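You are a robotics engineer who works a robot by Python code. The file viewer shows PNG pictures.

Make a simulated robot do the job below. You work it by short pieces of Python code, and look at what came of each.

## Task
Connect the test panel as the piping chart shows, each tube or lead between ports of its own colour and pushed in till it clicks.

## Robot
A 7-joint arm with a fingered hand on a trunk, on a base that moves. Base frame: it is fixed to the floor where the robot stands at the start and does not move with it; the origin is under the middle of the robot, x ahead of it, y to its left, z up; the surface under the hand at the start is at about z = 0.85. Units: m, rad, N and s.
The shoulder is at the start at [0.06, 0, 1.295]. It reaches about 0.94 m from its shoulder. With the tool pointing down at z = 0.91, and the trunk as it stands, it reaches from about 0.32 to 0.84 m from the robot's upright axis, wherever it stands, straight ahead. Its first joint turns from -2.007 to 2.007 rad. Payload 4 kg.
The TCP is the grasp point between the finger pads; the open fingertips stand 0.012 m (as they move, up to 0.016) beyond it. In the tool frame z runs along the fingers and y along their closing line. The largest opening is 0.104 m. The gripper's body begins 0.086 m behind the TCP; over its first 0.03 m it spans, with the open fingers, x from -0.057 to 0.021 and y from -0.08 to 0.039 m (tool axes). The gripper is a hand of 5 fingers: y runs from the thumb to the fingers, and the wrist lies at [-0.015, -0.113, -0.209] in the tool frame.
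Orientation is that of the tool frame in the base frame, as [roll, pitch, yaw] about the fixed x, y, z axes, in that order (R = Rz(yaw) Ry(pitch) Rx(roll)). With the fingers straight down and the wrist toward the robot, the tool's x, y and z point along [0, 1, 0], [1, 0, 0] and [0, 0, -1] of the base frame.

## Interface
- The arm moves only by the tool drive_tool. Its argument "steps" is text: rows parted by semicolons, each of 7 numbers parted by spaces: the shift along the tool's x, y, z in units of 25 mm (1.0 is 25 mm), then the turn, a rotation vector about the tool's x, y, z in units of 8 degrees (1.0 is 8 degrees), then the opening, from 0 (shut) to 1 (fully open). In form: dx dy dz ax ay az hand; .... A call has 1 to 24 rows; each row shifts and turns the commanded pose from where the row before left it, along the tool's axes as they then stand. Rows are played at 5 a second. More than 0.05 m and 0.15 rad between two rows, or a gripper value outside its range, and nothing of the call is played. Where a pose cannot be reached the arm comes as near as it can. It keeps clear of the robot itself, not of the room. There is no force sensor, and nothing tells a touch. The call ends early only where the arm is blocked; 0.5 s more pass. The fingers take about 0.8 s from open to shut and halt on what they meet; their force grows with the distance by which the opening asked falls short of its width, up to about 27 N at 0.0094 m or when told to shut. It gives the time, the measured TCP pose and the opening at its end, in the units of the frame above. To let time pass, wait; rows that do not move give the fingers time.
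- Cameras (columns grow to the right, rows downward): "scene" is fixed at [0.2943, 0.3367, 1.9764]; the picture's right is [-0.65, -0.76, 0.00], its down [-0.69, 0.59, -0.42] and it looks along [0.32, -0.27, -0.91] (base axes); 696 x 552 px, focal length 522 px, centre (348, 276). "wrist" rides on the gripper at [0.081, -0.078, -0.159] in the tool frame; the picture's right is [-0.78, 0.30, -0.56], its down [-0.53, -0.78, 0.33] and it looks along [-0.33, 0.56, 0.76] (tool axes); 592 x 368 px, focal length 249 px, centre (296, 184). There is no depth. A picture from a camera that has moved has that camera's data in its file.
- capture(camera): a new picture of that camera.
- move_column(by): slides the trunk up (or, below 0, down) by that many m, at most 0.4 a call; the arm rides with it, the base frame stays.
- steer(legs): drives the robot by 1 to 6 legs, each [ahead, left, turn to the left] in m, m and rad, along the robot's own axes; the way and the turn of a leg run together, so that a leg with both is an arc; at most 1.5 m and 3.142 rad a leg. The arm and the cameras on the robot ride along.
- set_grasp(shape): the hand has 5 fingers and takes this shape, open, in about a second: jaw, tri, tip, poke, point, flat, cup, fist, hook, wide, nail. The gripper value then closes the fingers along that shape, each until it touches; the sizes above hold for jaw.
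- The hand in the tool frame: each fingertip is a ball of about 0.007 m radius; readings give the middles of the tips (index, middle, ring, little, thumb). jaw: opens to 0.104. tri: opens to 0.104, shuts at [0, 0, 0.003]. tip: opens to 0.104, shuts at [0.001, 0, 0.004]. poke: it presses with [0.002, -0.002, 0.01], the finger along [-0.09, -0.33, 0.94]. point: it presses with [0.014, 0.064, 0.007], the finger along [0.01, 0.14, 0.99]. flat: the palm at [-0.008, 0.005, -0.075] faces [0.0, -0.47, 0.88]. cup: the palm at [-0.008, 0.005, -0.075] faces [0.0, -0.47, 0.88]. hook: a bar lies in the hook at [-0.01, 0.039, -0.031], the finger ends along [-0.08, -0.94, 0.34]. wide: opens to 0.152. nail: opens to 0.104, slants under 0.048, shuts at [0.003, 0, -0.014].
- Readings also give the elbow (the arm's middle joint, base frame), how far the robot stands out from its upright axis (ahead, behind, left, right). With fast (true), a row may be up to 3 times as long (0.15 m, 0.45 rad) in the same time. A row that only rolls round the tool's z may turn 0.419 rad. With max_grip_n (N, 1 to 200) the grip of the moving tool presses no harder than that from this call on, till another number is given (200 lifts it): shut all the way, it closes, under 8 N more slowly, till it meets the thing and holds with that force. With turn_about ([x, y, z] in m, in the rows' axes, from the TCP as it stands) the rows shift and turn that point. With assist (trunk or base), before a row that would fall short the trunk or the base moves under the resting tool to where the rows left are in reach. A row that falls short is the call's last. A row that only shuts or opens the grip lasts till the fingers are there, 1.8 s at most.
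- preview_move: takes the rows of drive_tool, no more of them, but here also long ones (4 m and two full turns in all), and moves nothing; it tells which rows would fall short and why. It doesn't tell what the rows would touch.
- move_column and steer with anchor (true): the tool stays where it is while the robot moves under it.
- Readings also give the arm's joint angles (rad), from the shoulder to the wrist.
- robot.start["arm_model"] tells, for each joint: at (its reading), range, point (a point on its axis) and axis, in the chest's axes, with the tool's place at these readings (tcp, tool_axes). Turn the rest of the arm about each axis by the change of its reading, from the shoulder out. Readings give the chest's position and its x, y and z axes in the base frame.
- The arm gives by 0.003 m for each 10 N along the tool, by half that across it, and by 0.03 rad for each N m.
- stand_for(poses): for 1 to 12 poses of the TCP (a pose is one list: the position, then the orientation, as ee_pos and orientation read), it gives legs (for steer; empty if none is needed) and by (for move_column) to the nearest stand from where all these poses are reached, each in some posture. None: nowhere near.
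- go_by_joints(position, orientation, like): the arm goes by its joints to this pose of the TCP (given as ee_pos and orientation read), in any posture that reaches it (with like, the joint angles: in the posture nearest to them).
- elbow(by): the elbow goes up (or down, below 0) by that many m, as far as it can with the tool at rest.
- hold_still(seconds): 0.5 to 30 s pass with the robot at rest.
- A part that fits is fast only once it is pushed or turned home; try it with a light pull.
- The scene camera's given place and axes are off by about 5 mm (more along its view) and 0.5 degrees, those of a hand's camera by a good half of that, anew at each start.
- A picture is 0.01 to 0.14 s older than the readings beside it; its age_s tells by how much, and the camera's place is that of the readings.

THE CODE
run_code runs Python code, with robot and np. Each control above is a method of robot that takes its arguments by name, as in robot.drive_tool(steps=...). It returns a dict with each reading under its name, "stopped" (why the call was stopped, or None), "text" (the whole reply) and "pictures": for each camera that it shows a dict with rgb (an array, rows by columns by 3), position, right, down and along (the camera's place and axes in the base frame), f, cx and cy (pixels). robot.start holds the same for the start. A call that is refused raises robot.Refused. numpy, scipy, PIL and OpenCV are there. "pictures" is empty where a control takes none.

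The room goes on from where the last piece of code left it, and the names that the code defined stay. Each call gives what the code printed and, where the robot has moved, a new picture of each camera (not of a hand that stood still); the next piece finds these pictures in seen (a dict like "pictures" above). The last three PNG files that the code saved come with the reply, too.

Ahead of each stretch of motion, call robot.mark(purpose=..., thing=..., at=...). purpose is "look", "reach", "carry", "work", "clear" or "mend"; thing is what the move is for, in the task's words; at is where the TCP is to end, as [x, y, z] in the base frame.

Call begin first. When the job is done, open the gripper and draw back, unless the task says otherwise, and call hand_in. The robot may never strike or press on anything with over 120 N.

Request:
begin()

```text
The code runs in /workdir/runs/start0.
t: 0.0
ee_pos: [0.3947, -0.2438, 1.2771]
orientation: [3.141, 0.0, 1.571]
opening: 0.1033
shape: jaw
fingertips: [[0.006, 0.058, 0.0035], [-0.0102, 0.0592, 0.0049], [-0.0282, 0.0587, 0.0009], [-0.0427, 0.0568, -0.0187], [0.0005, -0.059, 0.0017]]
joint angles: [0.901, 0.084, 0.038, 1.957, 0.702, 0.78, -1.293]
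elbow: [0.0779, -0.026, 1.6474]
trunk travel left (down, up): [-0.875, 0.115]
robot x, y, heading: [0.0019, -0.0011, 0.002]
stands out: [0.472, 0.276, 0.276, 0.314]
chest position: [0.0009, 0.0005, 1.2949]
chest axes: [[1.0, 0.0, -0.0006], [0.0, 1.0, 0.0], [0.0006, 0.0, 1.0]]
at 0 s; pictures: scene, wrist
```

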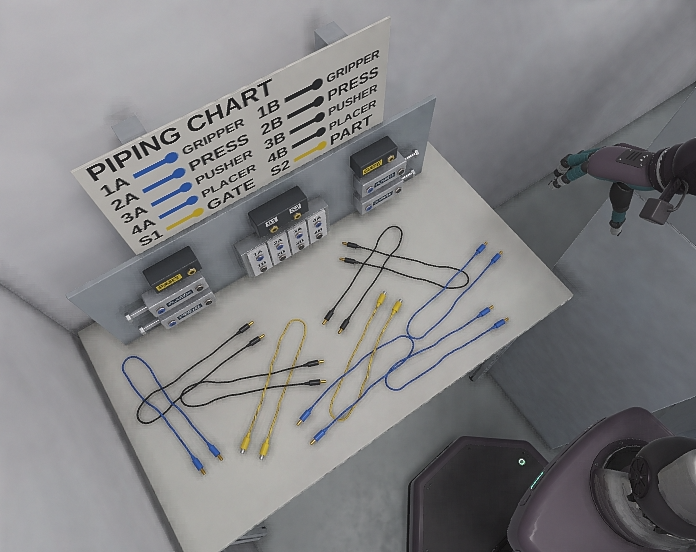

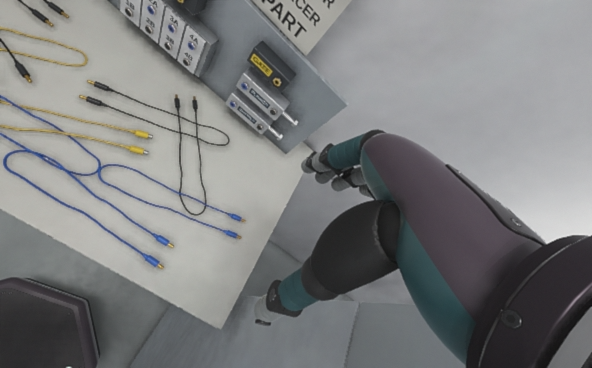

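```python
from PIL import Image
import cv2
print(robot.start.keys())
print(robot.start['text'])
print(robot.start['arm_model'])
for k,v in robot.start['pictures'].items():
    print(k,{a:b for a,b in v.items() if a!='rgb'}, v['rgb'].shape)
S0=robot.start['pictures']['scene']; W0=robot.start['pictures']['wrist']
def crop(p,box,s,name):
    im=Image.fromarray(p['rgb'] if isinstance(p,dict) else p).crop(box)
    im=im.resize((int(im.width*s),int(im.height*s)),Image.LANCZOS); im.save(name)
crop(S0,(60,10,450,290),3,'a.png')
crop(S0,(110,130,440,360),4,'b.png')
crop(S0,(110,210,530,490),3,'c.png')
print([m for m in dir(robot) if not m.startswith('_')])
```

```text
dict_keys(['stopped', 'text', 't', 'ee_pos', 'orientation', 'opening', 'shape', 'fingertips', 'joint angles', 'elbow', 'trunk travel left (down, up)', 'robot x, y, heading', 'stands out', 'chest position', 'chest axes', 'pictures', 'arm_model'])
t: 0.0
ee_pos: [0.3947, -0.2438, 1.2771]
orientation: [3.141, 0.0, 1.571]
opening: 0.1033
shape: jaw
fingertips: [[0.006, 0.058, 0.0035], [-0.0102, 0.0592, 0.0049], [-0.0282, 0.0587, 0.0009], [-0.0427, 0.0568, -0.0187], [0.0005, -0.059, 0.0017]]
joint angles: [0.901, 0.084, 0.038, 1.957, 0.702, 0.78, -1.293]
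elbow: [0.0779, -0.026, 1.6474]
trunk travel left (down, up): [-0.875, 0.115]
robot x, y, heading: [0.0019, -0.0011, 0.002]
stands out: [0.472, 0.276, 0.276, 0.314]
chest position: [0.0009, 0.0005, 1.2949]
chest axes: [[1.0, 0.0, -0.0006], [0.0, 1.0, 0.0], [0.0006, 0.0, 1.0]]
{'at': [0.90076, 0.08308, 0.0391, 1.95634, 0.70197, 0.77999, -1.29277], 'range': [[-1.95477, 1.95477], [-0.31416, 2.70526], [-2.56563, 2.56563], [0.03491, 2.6529], [-2.86234, 2.86234], [-2.00713, 2.00713], [-3.00197, 3.00197]], 'point': [[0.0593, 0.0, -0.0999], [0.0592, 0.0, 0.0001], [0.0645, -0.0068, 0.1048], [0.077, -0.0228, 0.349], [0.1422, -0.0985, 0.2984], [0.2808, -0.2595, 0.191], [0.323, -0.2595, 0.1352]], 'axis': [[0.0006, 0.0, -1.0], [0.7838, 0.621, 0.0005], [0.0509, -0.0651, 0.9966], [0.759, 0.6511, 0.0037], [0.5823, -0.6763, -0.4512], [0.7676, 0.2746, 0.5791], [0.6023, -0.0001, -0.7983]], 'slides': [False, False, False, False, False, False, False], 'tcp': [0.3944, -0.2445, -0.0181], 'tool_axes': [[0.0, 1.0, -0.0001], [1.0, 0.0, 0.0006], [0.0006, -0.0001, -1.0]]}
scene {'position': array([0.2943, 0.3367, 1.9764]), 'right': array([-0.6483, -0.7614,  0.    ]), 'down': array([-0.6896,  0.5871, -0.424 ]), 'along': array([ 0.3228, -0.2749, -0.9057]), 'f': 521.5, 'cx': 348.0, 'cy': 276.0, 'age_s': 0.102} (552, 696, 3)
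wrist {'position': array([ 0.3163, -0.1613,  1.4362]), 'right': array([ 0.2966, -0.7762,  0.5565]), 'down': array([-0.7766, -0.5351, -0.3324]), 'along': array([ 0.5557, -0.3336, -0.7616]), 'f': 248.8, 'cx': 296.0, 'cy': 184.0, 'age_s': 0.044} (368, 592, 3)
['Refused', 'start']
at 0 s; pictures: a.png, b.png, c.png
```

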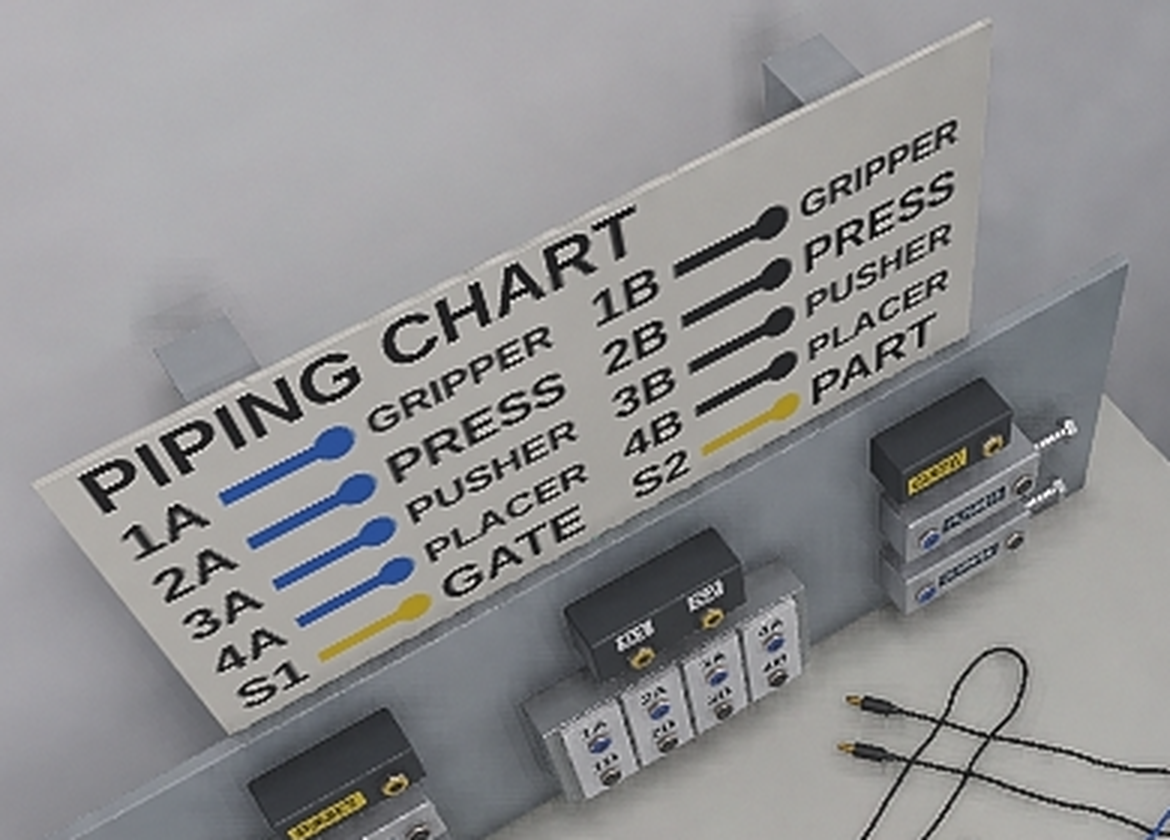

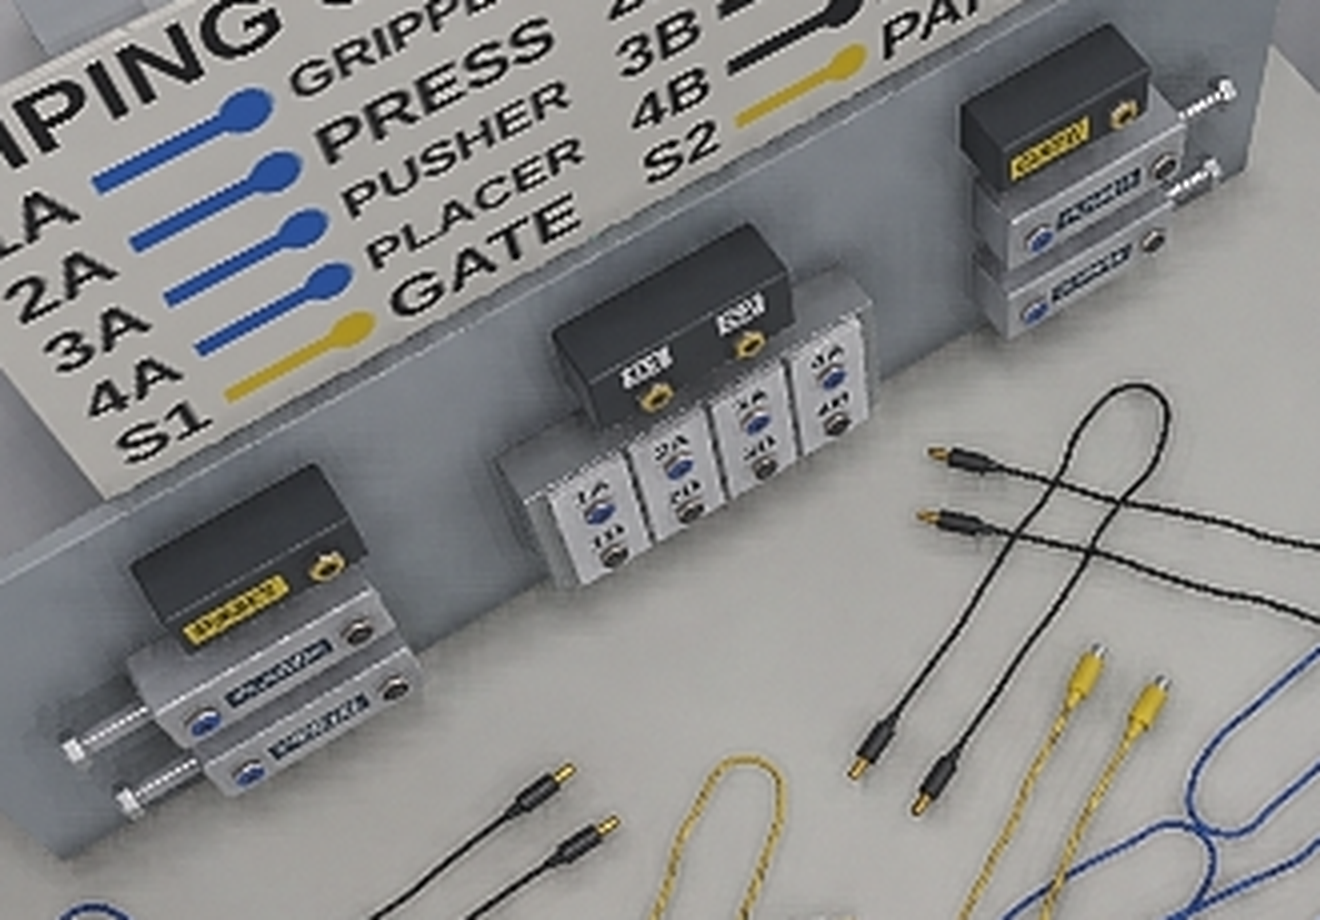

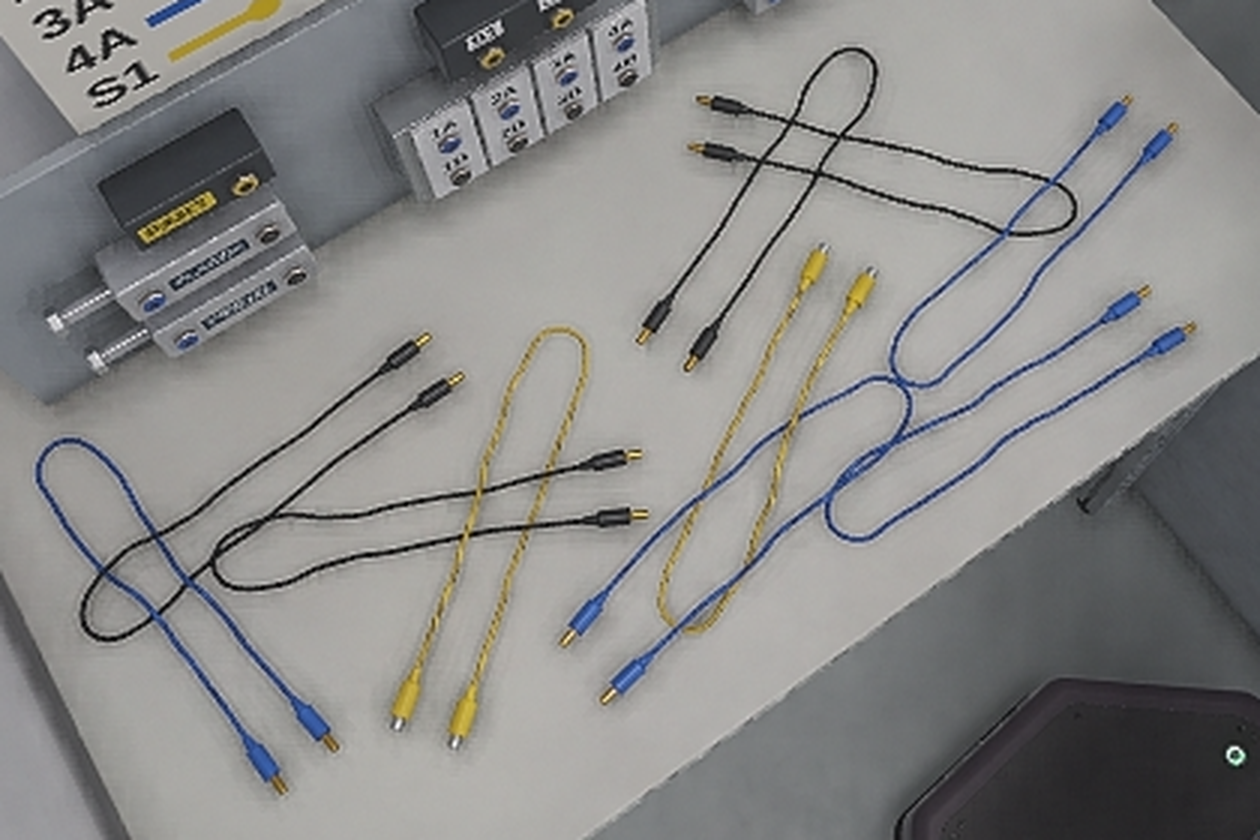

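```python
from scipy.spatial.transform import Rotation as Rot
from scipy.optimize import least_squares
from PIL import ImageDraw
np.set_printoptions(precision=4,suppress=True,linewidth=160)
def camR(p):
    M=np.array([p['right'],p['down'],p['along']],float)
    u,s,vt=np.linalg.svd(M); return u@vt
def proj(p,X):
    X=np.asarray(X,float); c=(X-p['position'])@camR(p).T
    return np.stack([p['cx']+p['f']*c[...,0]/c[...,2],p['cy']+p['f']*c[...,1]/c[...,2]],-1)
def ray(p,uv):
    d=np.array([(uv[0]-p['cx'])/p['f'],(uv[1]-p['cy'])/p['f'],1.])@camR(p); return d/np.linalg.norm(d)
def onplane(p,uv,z,n=(0,0,1)):
    n=np.array(n,float); d=ray(p,uv); return p['position']+d*(z-n@p['position'])/(n@d)
def tri(obs):
    A=np.zeros((3,3));b=np.zeros(3)
    for p,uv in obs:
        d=ray(p,uv);M=np.eye(3)-np.outer(d,d);A+=M;b+=M@p['position']
    X=np.linalg.solve(A,b); return X,[np.round(proj(p,X)-uv,1) for p,uv in obs]
def warp(p,o,ex,ey,w,h,res):
    jj,ii=np.meshgrid(np.arange(w),np.arange(h))
    X=np.array(o)+jj[...,None]*res*np.array(ex)+ii[...,None]*res*np.array(ey)
    uv=proj(p,X).astype(np.float32)
    return cv2.remap(p['rgb'],uv[...,0]-0.5,uv[...,1]-0.5,cv2.INTER_CUBIC)
def topview(p,z,x0=0.95,y0=0.85,w=1200,h=800,res=0.001,grid=0.1):
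    im=Image.fromarray(warp(p,(x0,y0,z),(0,-1,0),(-1,0,0),w,h,res)); d=ImageDraw.Draw(im)
    for y in np.arange(-1,1.5,grid):
        j=(y0-y)/res; d.line([(j,0),(j,8)],fill='red'); d.text((j+2,8),'%.2f'%y,fill='red')
        for x in np.arange(0,1.5,grid):
            i=(x0-x)/res; d.ellipse([j-1,i-1,j+1,i+1],fill='red')
    for x in np.arange(0,1.5,grid):
        i=(x0-x)/res; d.text((2,i),'%.2f'%x,fill='red')
    return im
topview(S0,0.85).save('a.png'); topview(W0,0.85).save('b.png')
crop(W0,(0,0,360,280),3.5,'c.png')
```

```text
at 0 s; pictures: a.png, b.png, c.png
```

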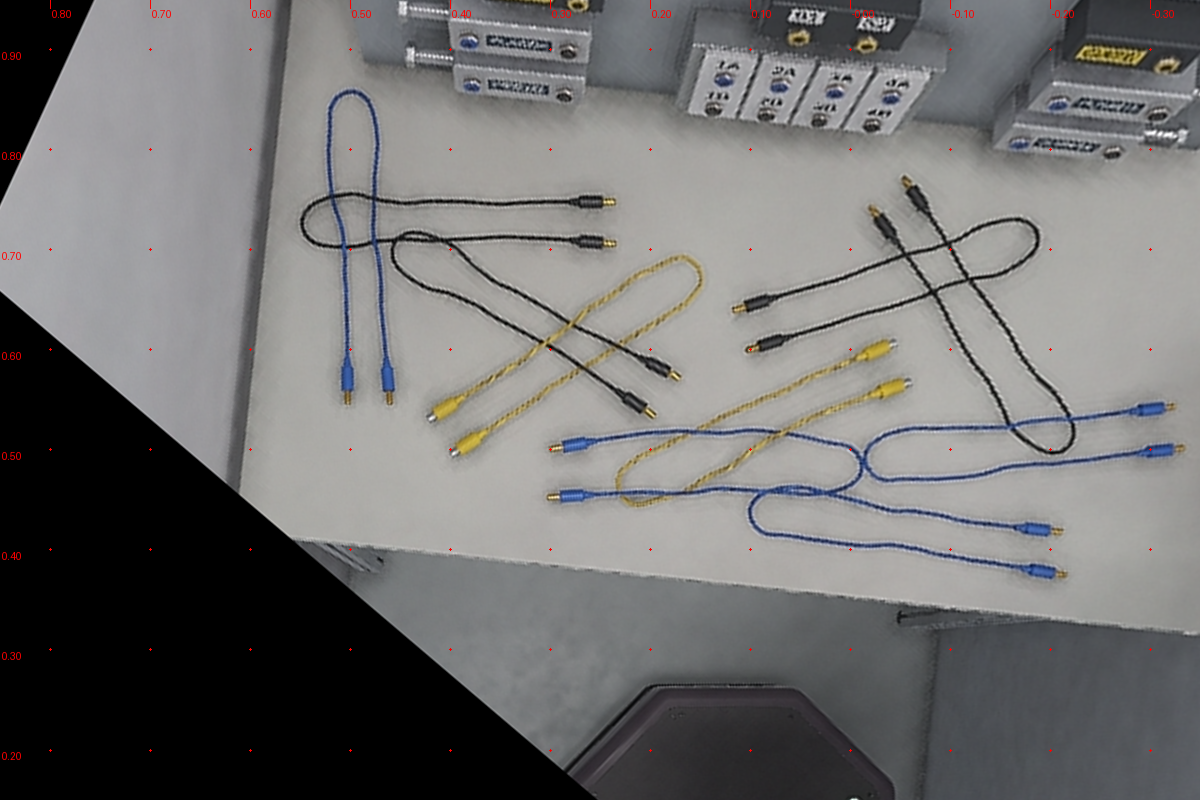

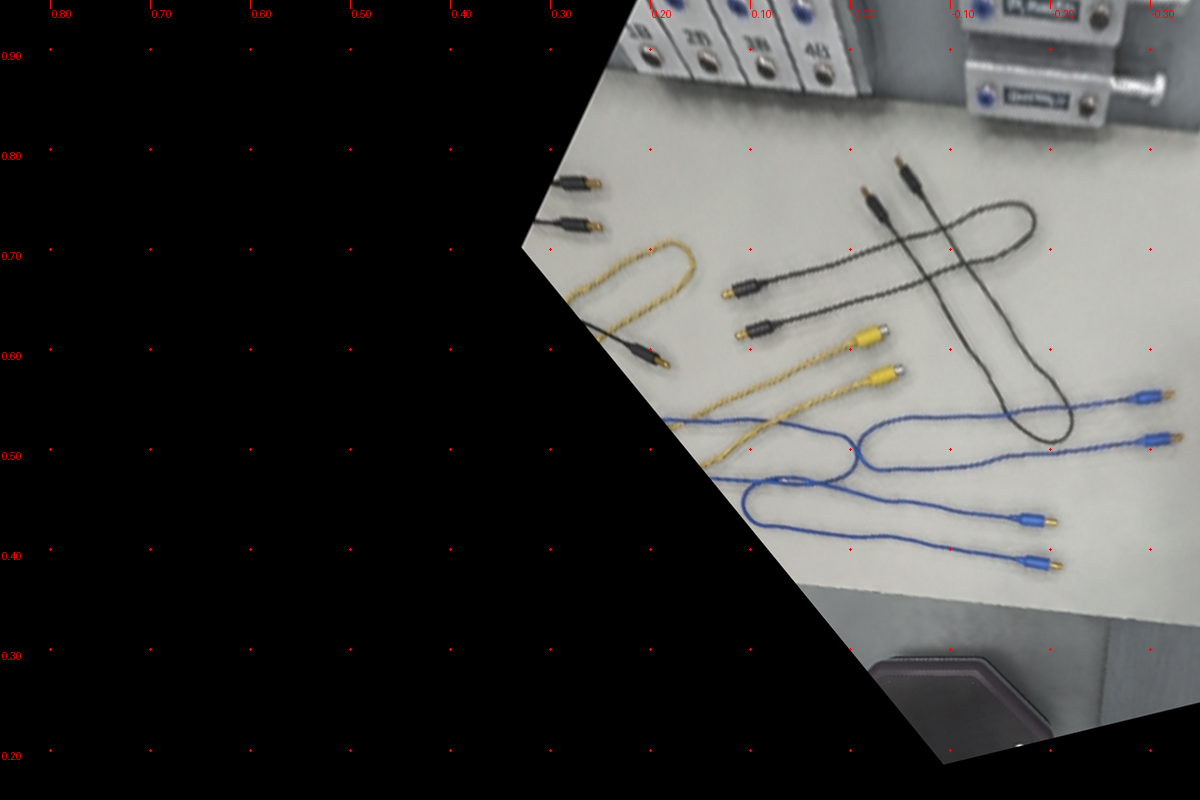

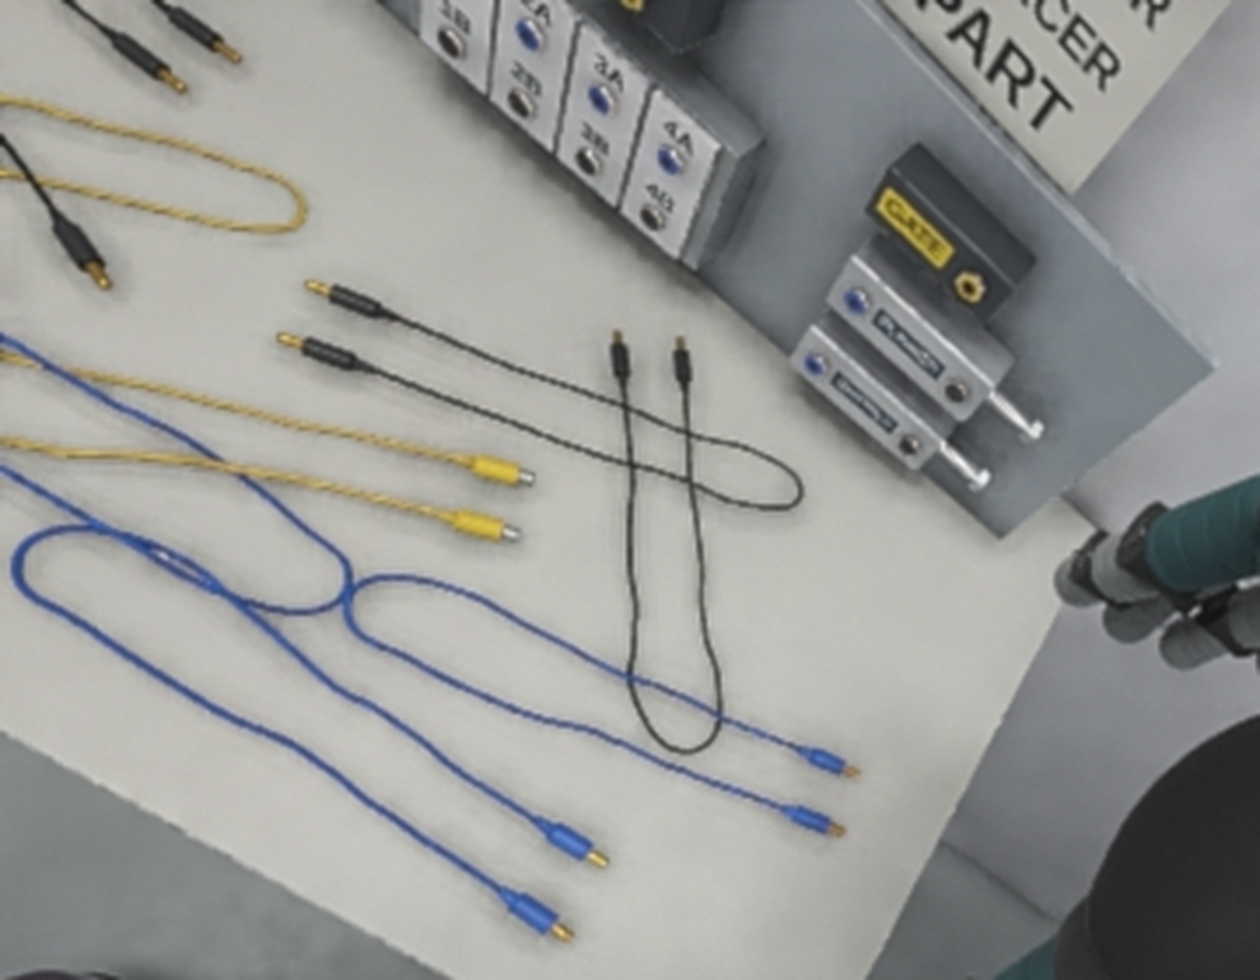

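```python
def cap(cam,n=1):
    ps=[robot.capture(camera=cam)['pictures'][cam] for _ in range(n)]
    p=dict(ps[-1]); p['rgb']=np.mean([q['rgb'] for q in ps],0).round().astype(np.uint8); return p
r=robot.capture(camera='scene'); print(r['text'])
Sa=cap('scene',6); Wa=cap('wrist',6)
print(np.abs(Sa['rgb'].astype(float)-S0['rgb']).mean(), np.abs(Wa['rgb'].astype(float)-W0['rgb']).mean())
def sb(x,y): return (110+x/4,130+y/4)
def sc(x,y): return (110+x/3,210+y/3)
def wc(x,y): return (x/3.5,y/3.5)
pts={'1B':(sb(614,554),wc(451,42)),'2A':(sb(679,466),wc(530,35)),'2B':(sb(690,511),wc(521,102)),'3A':(sb(757,421),wc(600,98)),'3B':(sb(764,467),wc(588,160)),'4A':(sb(832,377),wc(671,160)),'4B':(sb(838,423),wc(653,215)),
'GATE':(sb(1124,113),wc(969,288)),'RuA':(sb(1039,238),wc(856,301)),'RuB':(sb(1164,166),wc(958,391)),'RlA':(sb(1035,312),wc(816,365)),'RlB':(sb(1153,241),wc(911,445)),
'k1':(sc(403,353),wc(192,26)),'k2':(sc(437,392),wc(137,56)),'k3':(sc(609,459),wc(76,244)),'k4':(sc(657,318),wc(352,299)),'k5':(sc(705,343),wc(325,352)),'k6':(sc(724,104),wc(681,363)),'k7':(sc(717,151),wc(619,357)),
'y1':(sc(815,266),wc(496,470)),'y2':(sc(861,290),wc(478,525)),'b1':(sc(1113,115),wc(826,760)),'b2':(sc(1158,144),wc(811,820)),'b3':(sc(1127,303),wc(569,841)),'b4':(sc(1170,339),wc(534,913))}
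for k,(a,b) in pts.items(): print(k,*tri([(S0,a),(W0,b)]))
crop(Sa,(120,230,240,340),9,'a.png'); crop(Sa,(230,170,350,290),9,'b.png'); crop(Sa,(335,125,435,225),9,'c.png')
```

```text
taken
0.6191947429063246 1.1546143630043086
1B [0.806  0.1488 0.9342] [array([-0.3, -2.1]), array([-2.1,  0.7])]
2A [0.8006 0.0996 0.9856] [array([-0.2, -2.1]), array([-2.1,  0.6])]
2B [0.8   0.1   0.935] [array([-0.2, -2.3]), array([-2.3,  0.7])]
3A [0.7941 0.0509 0.987 ] [array([-0.1, -1.9]), array([-1.9,  0.6])]
3B [0.7949 0.0511 0.9352] [array([-0.2, -2.2]), array([-2.1,  0.7])]
4A [0.7904 0.0013 0.9857] [array([-0. , -2.2]), array([-2.1,  0.7])]
4B [0.789  0.0014 0.9369] [array([-0.1, -2.3]), array([-2.1,  0.7])]
GATE [ 0.7685 -0.1885  1.0776] [array([ 0.4, -1.6]), array([-1.5,  0.3])]
RuA [ 0.7751 -0.1371  1.0043] [array([ 0.2, -1.9]), array([-1.7,  0.5])]
RuB [ 0.7647 -0.2231  1.0067] [array([ 0.4, -2.1]), array([-1.9,  0.4])]
RlA [ 0.7745 -0.1369  0.9305] [array([ 0.1, -2.1]), array([-1.9,  0.6])]
RlB [ 0.7651 -0.2234  0.9327] [array([ 0.3, -2.2]), array([-1.9,  0.5])]
k1 [0.7433 0.2593 0.8758] [array([-0.4, -1.6]), array([-1.9,  0.6])]
k2 [0.703  0.2579 0.8746] [array([-0.5, -1.7]), array([-2.1,  0.7])]
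k3 [0.5823 0.1932 0.8725] [array([-0.7, -1.7]), array([-2.3,  1. ])]
k4 [0.6439 0.0971 0.8734] [array([-0.6, -2. ]), array([-2.2,  1. ])]
k5 [0.6042 0.0833 0.8746] [array([-0.6, -1.6]), array([-1.8,  0.9])]
k6 [ 0.7489 -0.0604  0.8744] [array([-0.2, -1.7]), array([-1.5,  0.6])]
k7 [ 0.7206 -0.0286  0.875 ] [array([-0.3, -1.9]), array([-1.7,  0.7])]
y1 [ 0.5981 -0.022   0.8717] [array([-0.5, -1.7]), array([-1.7,  1. ])]
y2 [ 0.561  -0.0355  0.8709] [array([-0.6, -1.6]), array([-1.7,  1.1])]
b1 [ 0.5394 -0.2889  0.8764] [array([-0.3, -1.6]), array([-1.4,  0.9])]
b2 [ 0.4995 -0.2994  0.8718] [array([-0.4, -1.6]), array([-1.4,  1.1])]
b3 [ 0.4223 -0.1797  0.8734] [array([-0.8, -1.4]), array([-1.4,  1.5])]
b4 [ 0.3822 -0.1856  0.8671] [array([-1. , -1.3]), array([-1.4,  1.7])]
at 0 s; pictures: a.png, b.png, c.png
```

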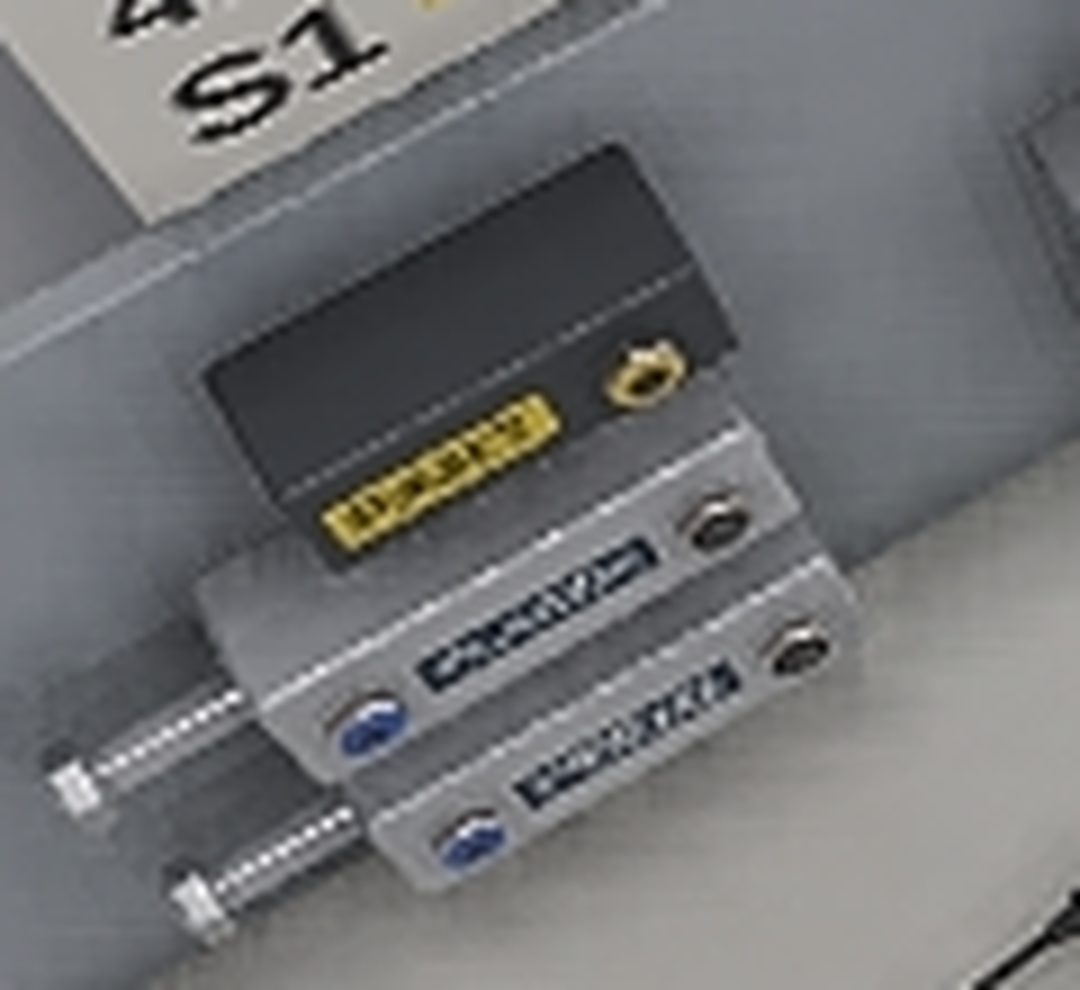

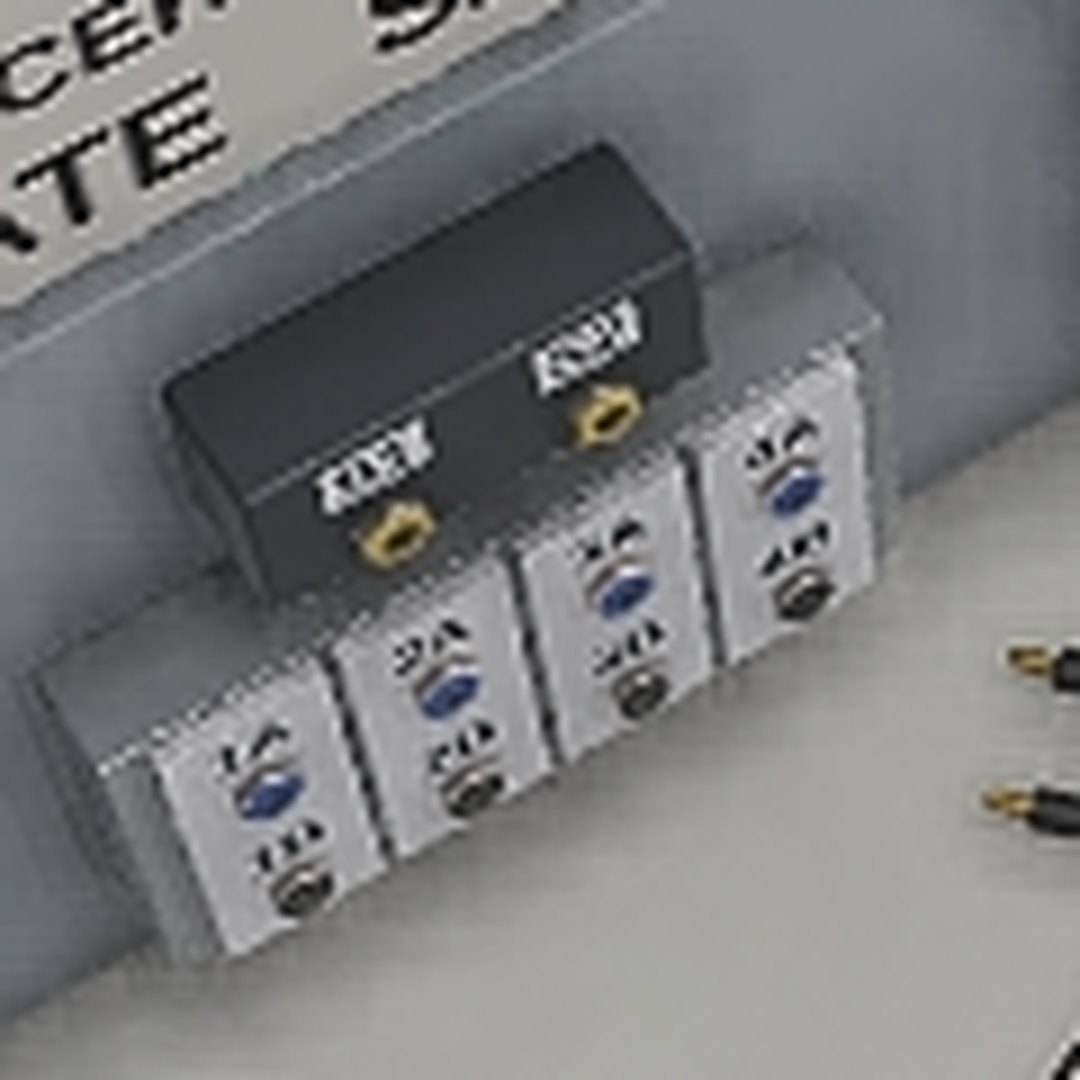

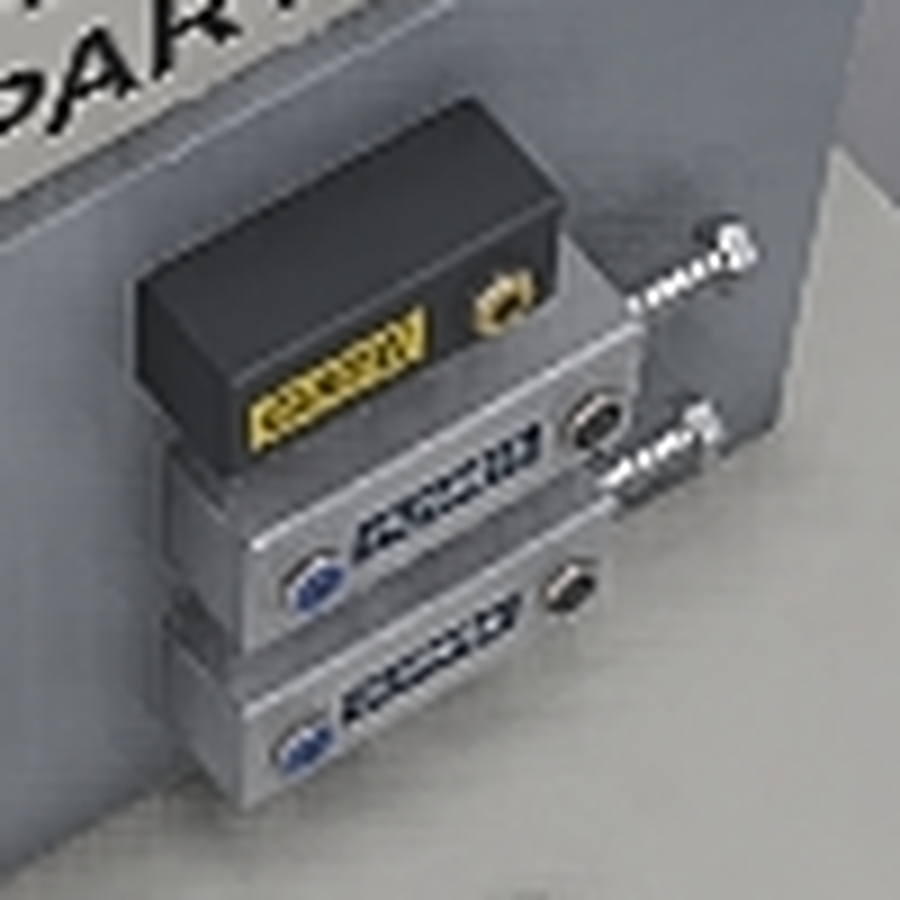

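```python
AM=robot.start['arm_model']
q0=np.array(AM['at']); QR=np.array(AM['range']); JP=np.array(AM['point']); JA=np.array(AM['axis']); JA/=np.linalg.norm(JA,axis=1)[:,None]
T0p=np.array(AM['tcp']); T0R=np.array(AM['tool_axes']).T
def rodr(a,t):
    K=np.array([[0,-a[2],a[1]],[a[2],0,-a[0]],[-a[1],a[0],0]]); return np.eye(3)+np.sin(t)*K+(1-np.cos(t))*K@K
def fk(q,full=False):
    R=np.eye(3);t=np.zeros(3);P=[];A=[]
    for i in range(7):
        P.append(R@JP[i]+t);A.append(R@JA[i])
        Ri=rodr(JA[i],q[i]-q0[i]); t=t+R@(JP[i]-Ri@JP[i]); R=R@Ri
    p=R@T0p+t; Rt=R@T0R
    if full: return p,Rt,np.array(P),np.array(A)
    return p,Rt
def rv(R): return cv2.Rodrigues(R)[0].ravel()
QM=QR.mean(1); QH=(QR[:,1]-QR[:,0])/2
def ik(p,R,q,ch=np.array([0.0009,0.0005,1.2949]),hd=0.,it=60,null=0.0):
    Rb=rodr([0,0,1],hd); p=Rb.T@(np.array(p)-ch); R=Rb.T@R; q=np.array(q,float)
    for k in range(it):
        pp,RR,P,A=fk(q,True)
        e=np.r_[p-pp,0.3*rv(R@RR.T)]
        J=np.r_[np.cross(A,pp-P).T,0.3*A.T]
        Ji=J.T@np.linalg.inv(J@J.T+1e-4*np.eye(6))
        dq=Ji@e
        if null and k<it-8:
            g=-((q-QM)/QH)**5/QH; dq+=null*(np.eye(7)-Ji@J)@g
        m=np.abs(dq).max()
        if m>0.3: dq*=0.3/m
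        q=np.clip(q+dq,QR[:,0]+0.01,QR[:,1]-0.01)
        if not null and np.linalg.norm(e)<1e-5: break
    return q,np.linalg.norm(e)
def Rgrip(yaw,th,roll=0):
    # plug axis heading yaw (deg), lean th (deg), roll about plug axis
    y,t=np.radians([yaw,th]); a=np.array([np.cos(y),np.sin(y),0]); u=np.array([0,0,1.])
    x=a*np.cos(t)+u*np.sin(t); z=a*np.sin(t)-u*np.cos(t)
    return rodr(a,np.radians(roll))@np.array([x,np.cross(z,x),z]).T
plugs={'B1':(.57,.48,180),'B2':(.48,.27,92),'B3':(.52,-.295,-83),'B4':(.40,-.18,-97),'K1':(.72,.26,-90),'K2':(.565,.2,-122),'K3':(.625,.09,107),'K4':(.735,-.045,32),'Y1':(.52,.39,122),'Y2':(.58,-.03,-72)}
ports={'1B':(.79,.15,.93),'4A':(.775,0,.98),'RlB':(.75,-.22,.93),'GATE':(.75,-.19,1.07),'LlA':(.815,.375,.93),'PART':(.81,.28,1.07)}
def track(q,pa,ya,pb,yb,th,ch,n=12,hd=0):
    for s in np.linspace(0,1,n+1)[1:]:
        q,e=ik(np.array(pa)*(1-s)+np.array(pb)*s,Rgrip(ya*(1-s)+yb*s,th),q,ch,hd,it=25,null=0.3)
    return q,e
for chz in (1.295,1.15):
    ch=np.array([0,0,chz]); print('chest',chz)
    qh,e=track(q0,[.39,-.24,1.2],90,[.75,.05,.98],-6,35,ch); print(qh,e,fk(qh,True)[2][3]+ch)
    for k,p in ports.items():
        q,e=track(qh,[.75,.05,.98],-6,p,-6,35,ch,5); print(k,q.round(2),round(e,4),(fk(q,True)[2][3]+ch).round(2))
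    for k,(x,y,a) in plugs.items():
        for aa in ([a] if abs(a)<120 else [a,a-360*np.sign(a)]):
            q,e=track(qh,[.75,.05,.98],-6,[x,y,.87],aa,35,ch); print(k,aa,q.round(2),round(e,4),(fk(q,True)[2][3]+ch).round(2))
```

```text
chest 1.295
[-0.295   1.3283  0.0107  0.9853  2.0138 -0.9592 -0.2039] 2.486410087150353e-16 [0.3844 0.0987 1.3794]
1B [-0.42  1.85  0.5   0.04  1.74 -1.29 -0.55] 0.0121 [0.37 0.14 1.2 ]
4A [-0.07  1.38  0.32  0.92  1.7  -1.05 -0.24] 0.0 [0.4  0.02 1.36]
RlB [ 0.23  1.41  0.12  1.01  1.57 -0.68 -0.2 ] 0.0 [ 0.4  -0.08  1.35]
GATE [ 0.24  1.09  0.24  1.2   1.68 -0.8  -0.37] 0.0 [ 0.36 -0.08  1.46]
LlA [-0.89  2.18  0.55  0.04  1.84 -1.64 -1.09] 0.543 [0.24 0.22 1.09]
PART [-0.69  1.86  0.54  0.04  1.77 -1.58 -0.92] 0.3103 [0.32 0.21 1.19]
B1 180 [-0.99  1.99  1.52  0.04 -0.52  2.   -1.49] 0.5292 [0.24 0.27 1.15]
B1 -180 [-1.01  1.92  1.66  0.04  2.45 -2.    1.53] 0.5461 [0.24 0.28 1.18]
B2 92 [-0.33  1.32  0.08  1.82 -0.28 -0.84  0.77] 0.0 [0.38 0.11 1.38]
B3 -83 [ 0.45  1.6   0.41  0.88  1.97 -1.48  0.36] 0.0 [ 0.37 -0.15  1.29]
B4 -97 [ 0.48  1.48  0.48  1.37  2.11 -1.42  0.87] 0.0 [ 0.37 -0.16  1.33]
K1 -90 [-0.97  2.38  0.87  0.04  2.14 -2.   -0.37] 0.697 [0.19 0.2  1.04]
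K2 -122 [-0.74  2.07  1.24  0.04  2.16 -2.    0.72] 0.3351 [0.29 0.21 1.13]
K2 238 [-0.68  2.13  1.04  0.04 -0.77  2.   -2.35] 0.3117 [0.29 0.19 1.11]
K3 107 [ 0.34  1.45  0.3   1.26 -1.83 -0.54  1.52] 0.0 [ 0.39 -0.12  1.34]
K4 32 [ 0.09  1.43  0.08  1.25  0.62 -0.46  0.42] 0.0 [ 0.4  -0.03  1.34]
Y1 122 [ 0.03  1.61  0.75  1.32 -1.3  -0.08  0.81] 0.0 [ 0.41 -0.01  1.28]
Y1 -238 [0.09 1.66 0.85 1.32 2.76 0.02 2.93] 0.0 [ 0.41 -0.03  1.26]
Y2 -72 [-0.03  1.68  0.52  0.71  2.07 -1.66  0.48] 0.0 [0.41 0.01 1.26]
chest 1.15
[-0.0143  1.1107  0.5724  1.0949  1.657  -1.2917 -0.3068] 3.1309716410295113e-16 [0.3728 0.0044 1.3057]
1B [-0.28  1.42  0.54  0.56  1.69 -1.38 -0.45] 0.0 [0.39 0.1  1.2 ]
4A [ 0.04  1.13  0.53  1.03  1.67 -1.22 -0.39] 0.0 [ 0.38 -0.01  1.3 ]
RlB [ 0.42  1.14  0.48  1.18  1.5  -0.89 -0.41] 0.0 [ 0.35 -0.13  1.3 ]
GATE [ 0.44  0.92  0.62  1.19  1.68 -1.05 -0.64] 0.0 [ 0.31 -0.12  1.36]
LlA [-0.92  1.96  0.68  0.04  1.65 -1.63 -1.12] 0.4729 [0.26 0.26 1.02]
PART [-0.73  1.69  0.61  0.04  1.64 -1.67 -1.11] 0.3095 [0.32 0.23 1.11]
B1 180 [-0.74  2.    0.68  0.04  0.26  2.   -0.76] 0.3892 [0.3  0.21 1.  ]
B1 -180 [-0.9   1.73  1.6   0.04  2.36 -2.    1.78] 0.4215 [0.27 0.27 1.1 ]
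B2 92 [ 0.17  1.03  0.64  2.06  0.06 -0.58  0.1 ] 0.0 [ 0.36 -0.05  1.33]
B3 -83 [ 0.45  1.23  0.35  1.14  2.12 -1.53  0.3 ] 0.0 [ 0.36 -0.14  1.27]
B4 -97 [ 0.48  1.09  0.48  1.6   2.29 -1.5   0.78] 0.0 [ 0.33 -0.14  1.31]
K1 -90 [-0.9   2.22  0.76  0.04  2.09 -2.   -0.34] 0.6313 [0.23 0.22 0.94]
K2 -122 [-0.57  1.81  1.21  0.04  2.15 -2.    0.97] 0.1966 [0.35 0.18 1.07]
K2 238 [-0.44  1.87  0.51  0.04 -0.25  2.   -2.  ] 0.1484 [0.36 0.14 1.05]
K3 107 [ 0.72  1.33  0.91  1.49 -0.09  0.31 -0.5 ] 0.0 [ 0.31 -0.23  1.23]
K4 32 [ 0.33  1.12  0.43  1.48  0.91 -0.54 -0.13] 0.0 [ 0.36 -0.1   1.3 ]
Y1 122 [ 0.09  1.26  0.81  1.55  0.05  0.03 -0.35] 0.0 [ 0.39 -0.03  1.26]
Y1 -238 [ 0.09  1.26  0.82  1.55  2.85 -0.03  2.99] 0.0415 [ 0.39 -0.03  1.26]
Y2 -72 [-0.02  1.3   0.41  1.01  2.26 -1.71  0.46] 0.0 [0.4  0.01 1.24]
at 0 s; pictures: none, as the robot has not moved
```

```python
crop(Sa,(380,130,696,552),2.5,'a.png')
topview(Sa,1.15,x0=0.5,y0=0.5,w=1000,h=800).save('b.png')
topview(Sa,0.0,x0=1.4,y0=1.2,w=1200,h=900,res=0.002,grid=0.2).save('c.png')
for uv in [(573,297),(200,560),(79,333),(428,143)]: print(onplane(Sa,uv,0.86))
for nm,uv in dict(panelTR=(435,97),panelTL=(68,298),chartTL=(71,170),chartTR=(390,16),chartBL=(136,254),chartBR=(383,122),panelBR=(421,172),panelBL=(125,345)).items():
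    print(nm,onplane(Sa,uv,0.845,(0.994,-0.11,0)),onplane(Sa,uv,0.89,(0.994,-0.11,0)))
print(tri([(S0,(435,97)),(W0,wc(1218,366))]),tri([(S0,(383,122)),(W0,wc(1073,190))]),tri([(S0,(421,172)),(W0,wc(1001,539))]),tri([(S0,(573,297)),(W0,(221,329))]))
```

```text
[ 0.3129 -0.3647  0.86  ]
[0.4232 0.593  0.86  ]
[0.9766 0.5502 0.86  ]
[ 0.8531 -0.4212  0.86  ]
panelTR [ 0.8109 -0.354   1.1063] [ 0.8504 -0.4067  1.0399]
panelTL [0.904  0.4875 1.0989] [0.9506 0.499  1.032 ]
chartTL [0.8882 0.3442 1.3735] [0.9335 0.3448 1.3275]
chartTR [ 0.827  -0.2086  1.3744] [ 0.8677 -0.2502  1.3285]
chartBL [0.8884 0.3462 1.1194] [0.9338 0.347  1.0539]
chartBR [ 0.8265 -0.2136  1.1164] [ 0.8671 -0.2556  1.0507]
panelBR [ 0.8103 -0.3594  0.8299] [ 0.8497 -0.4125  0.7424]
panelBL [0.9044 0.4906 0.8231] [0.951  0.5024 0.7351]
(array([ 0.7976, -0.3388,  1.1329]), [array([ 1.2, -2. ]), array([-2.1, -0. ])]) (array([ 0.8137, -0.2024,  1.1432]), [array([ 0.9, -2.6]), array([-2.6,  0.3])]) (array([ 0.7939, -0.3373,  0.8738]), [array([ 0.4, -1.7]), array([-1.5,  0.3])]) (array([ 0.3185, -0.3835,  0.8301]), [array([-1.7, -1.5]), array([-1.1,  2.6])])
at 0 s; pictures: a.png, b.png, c.png
```

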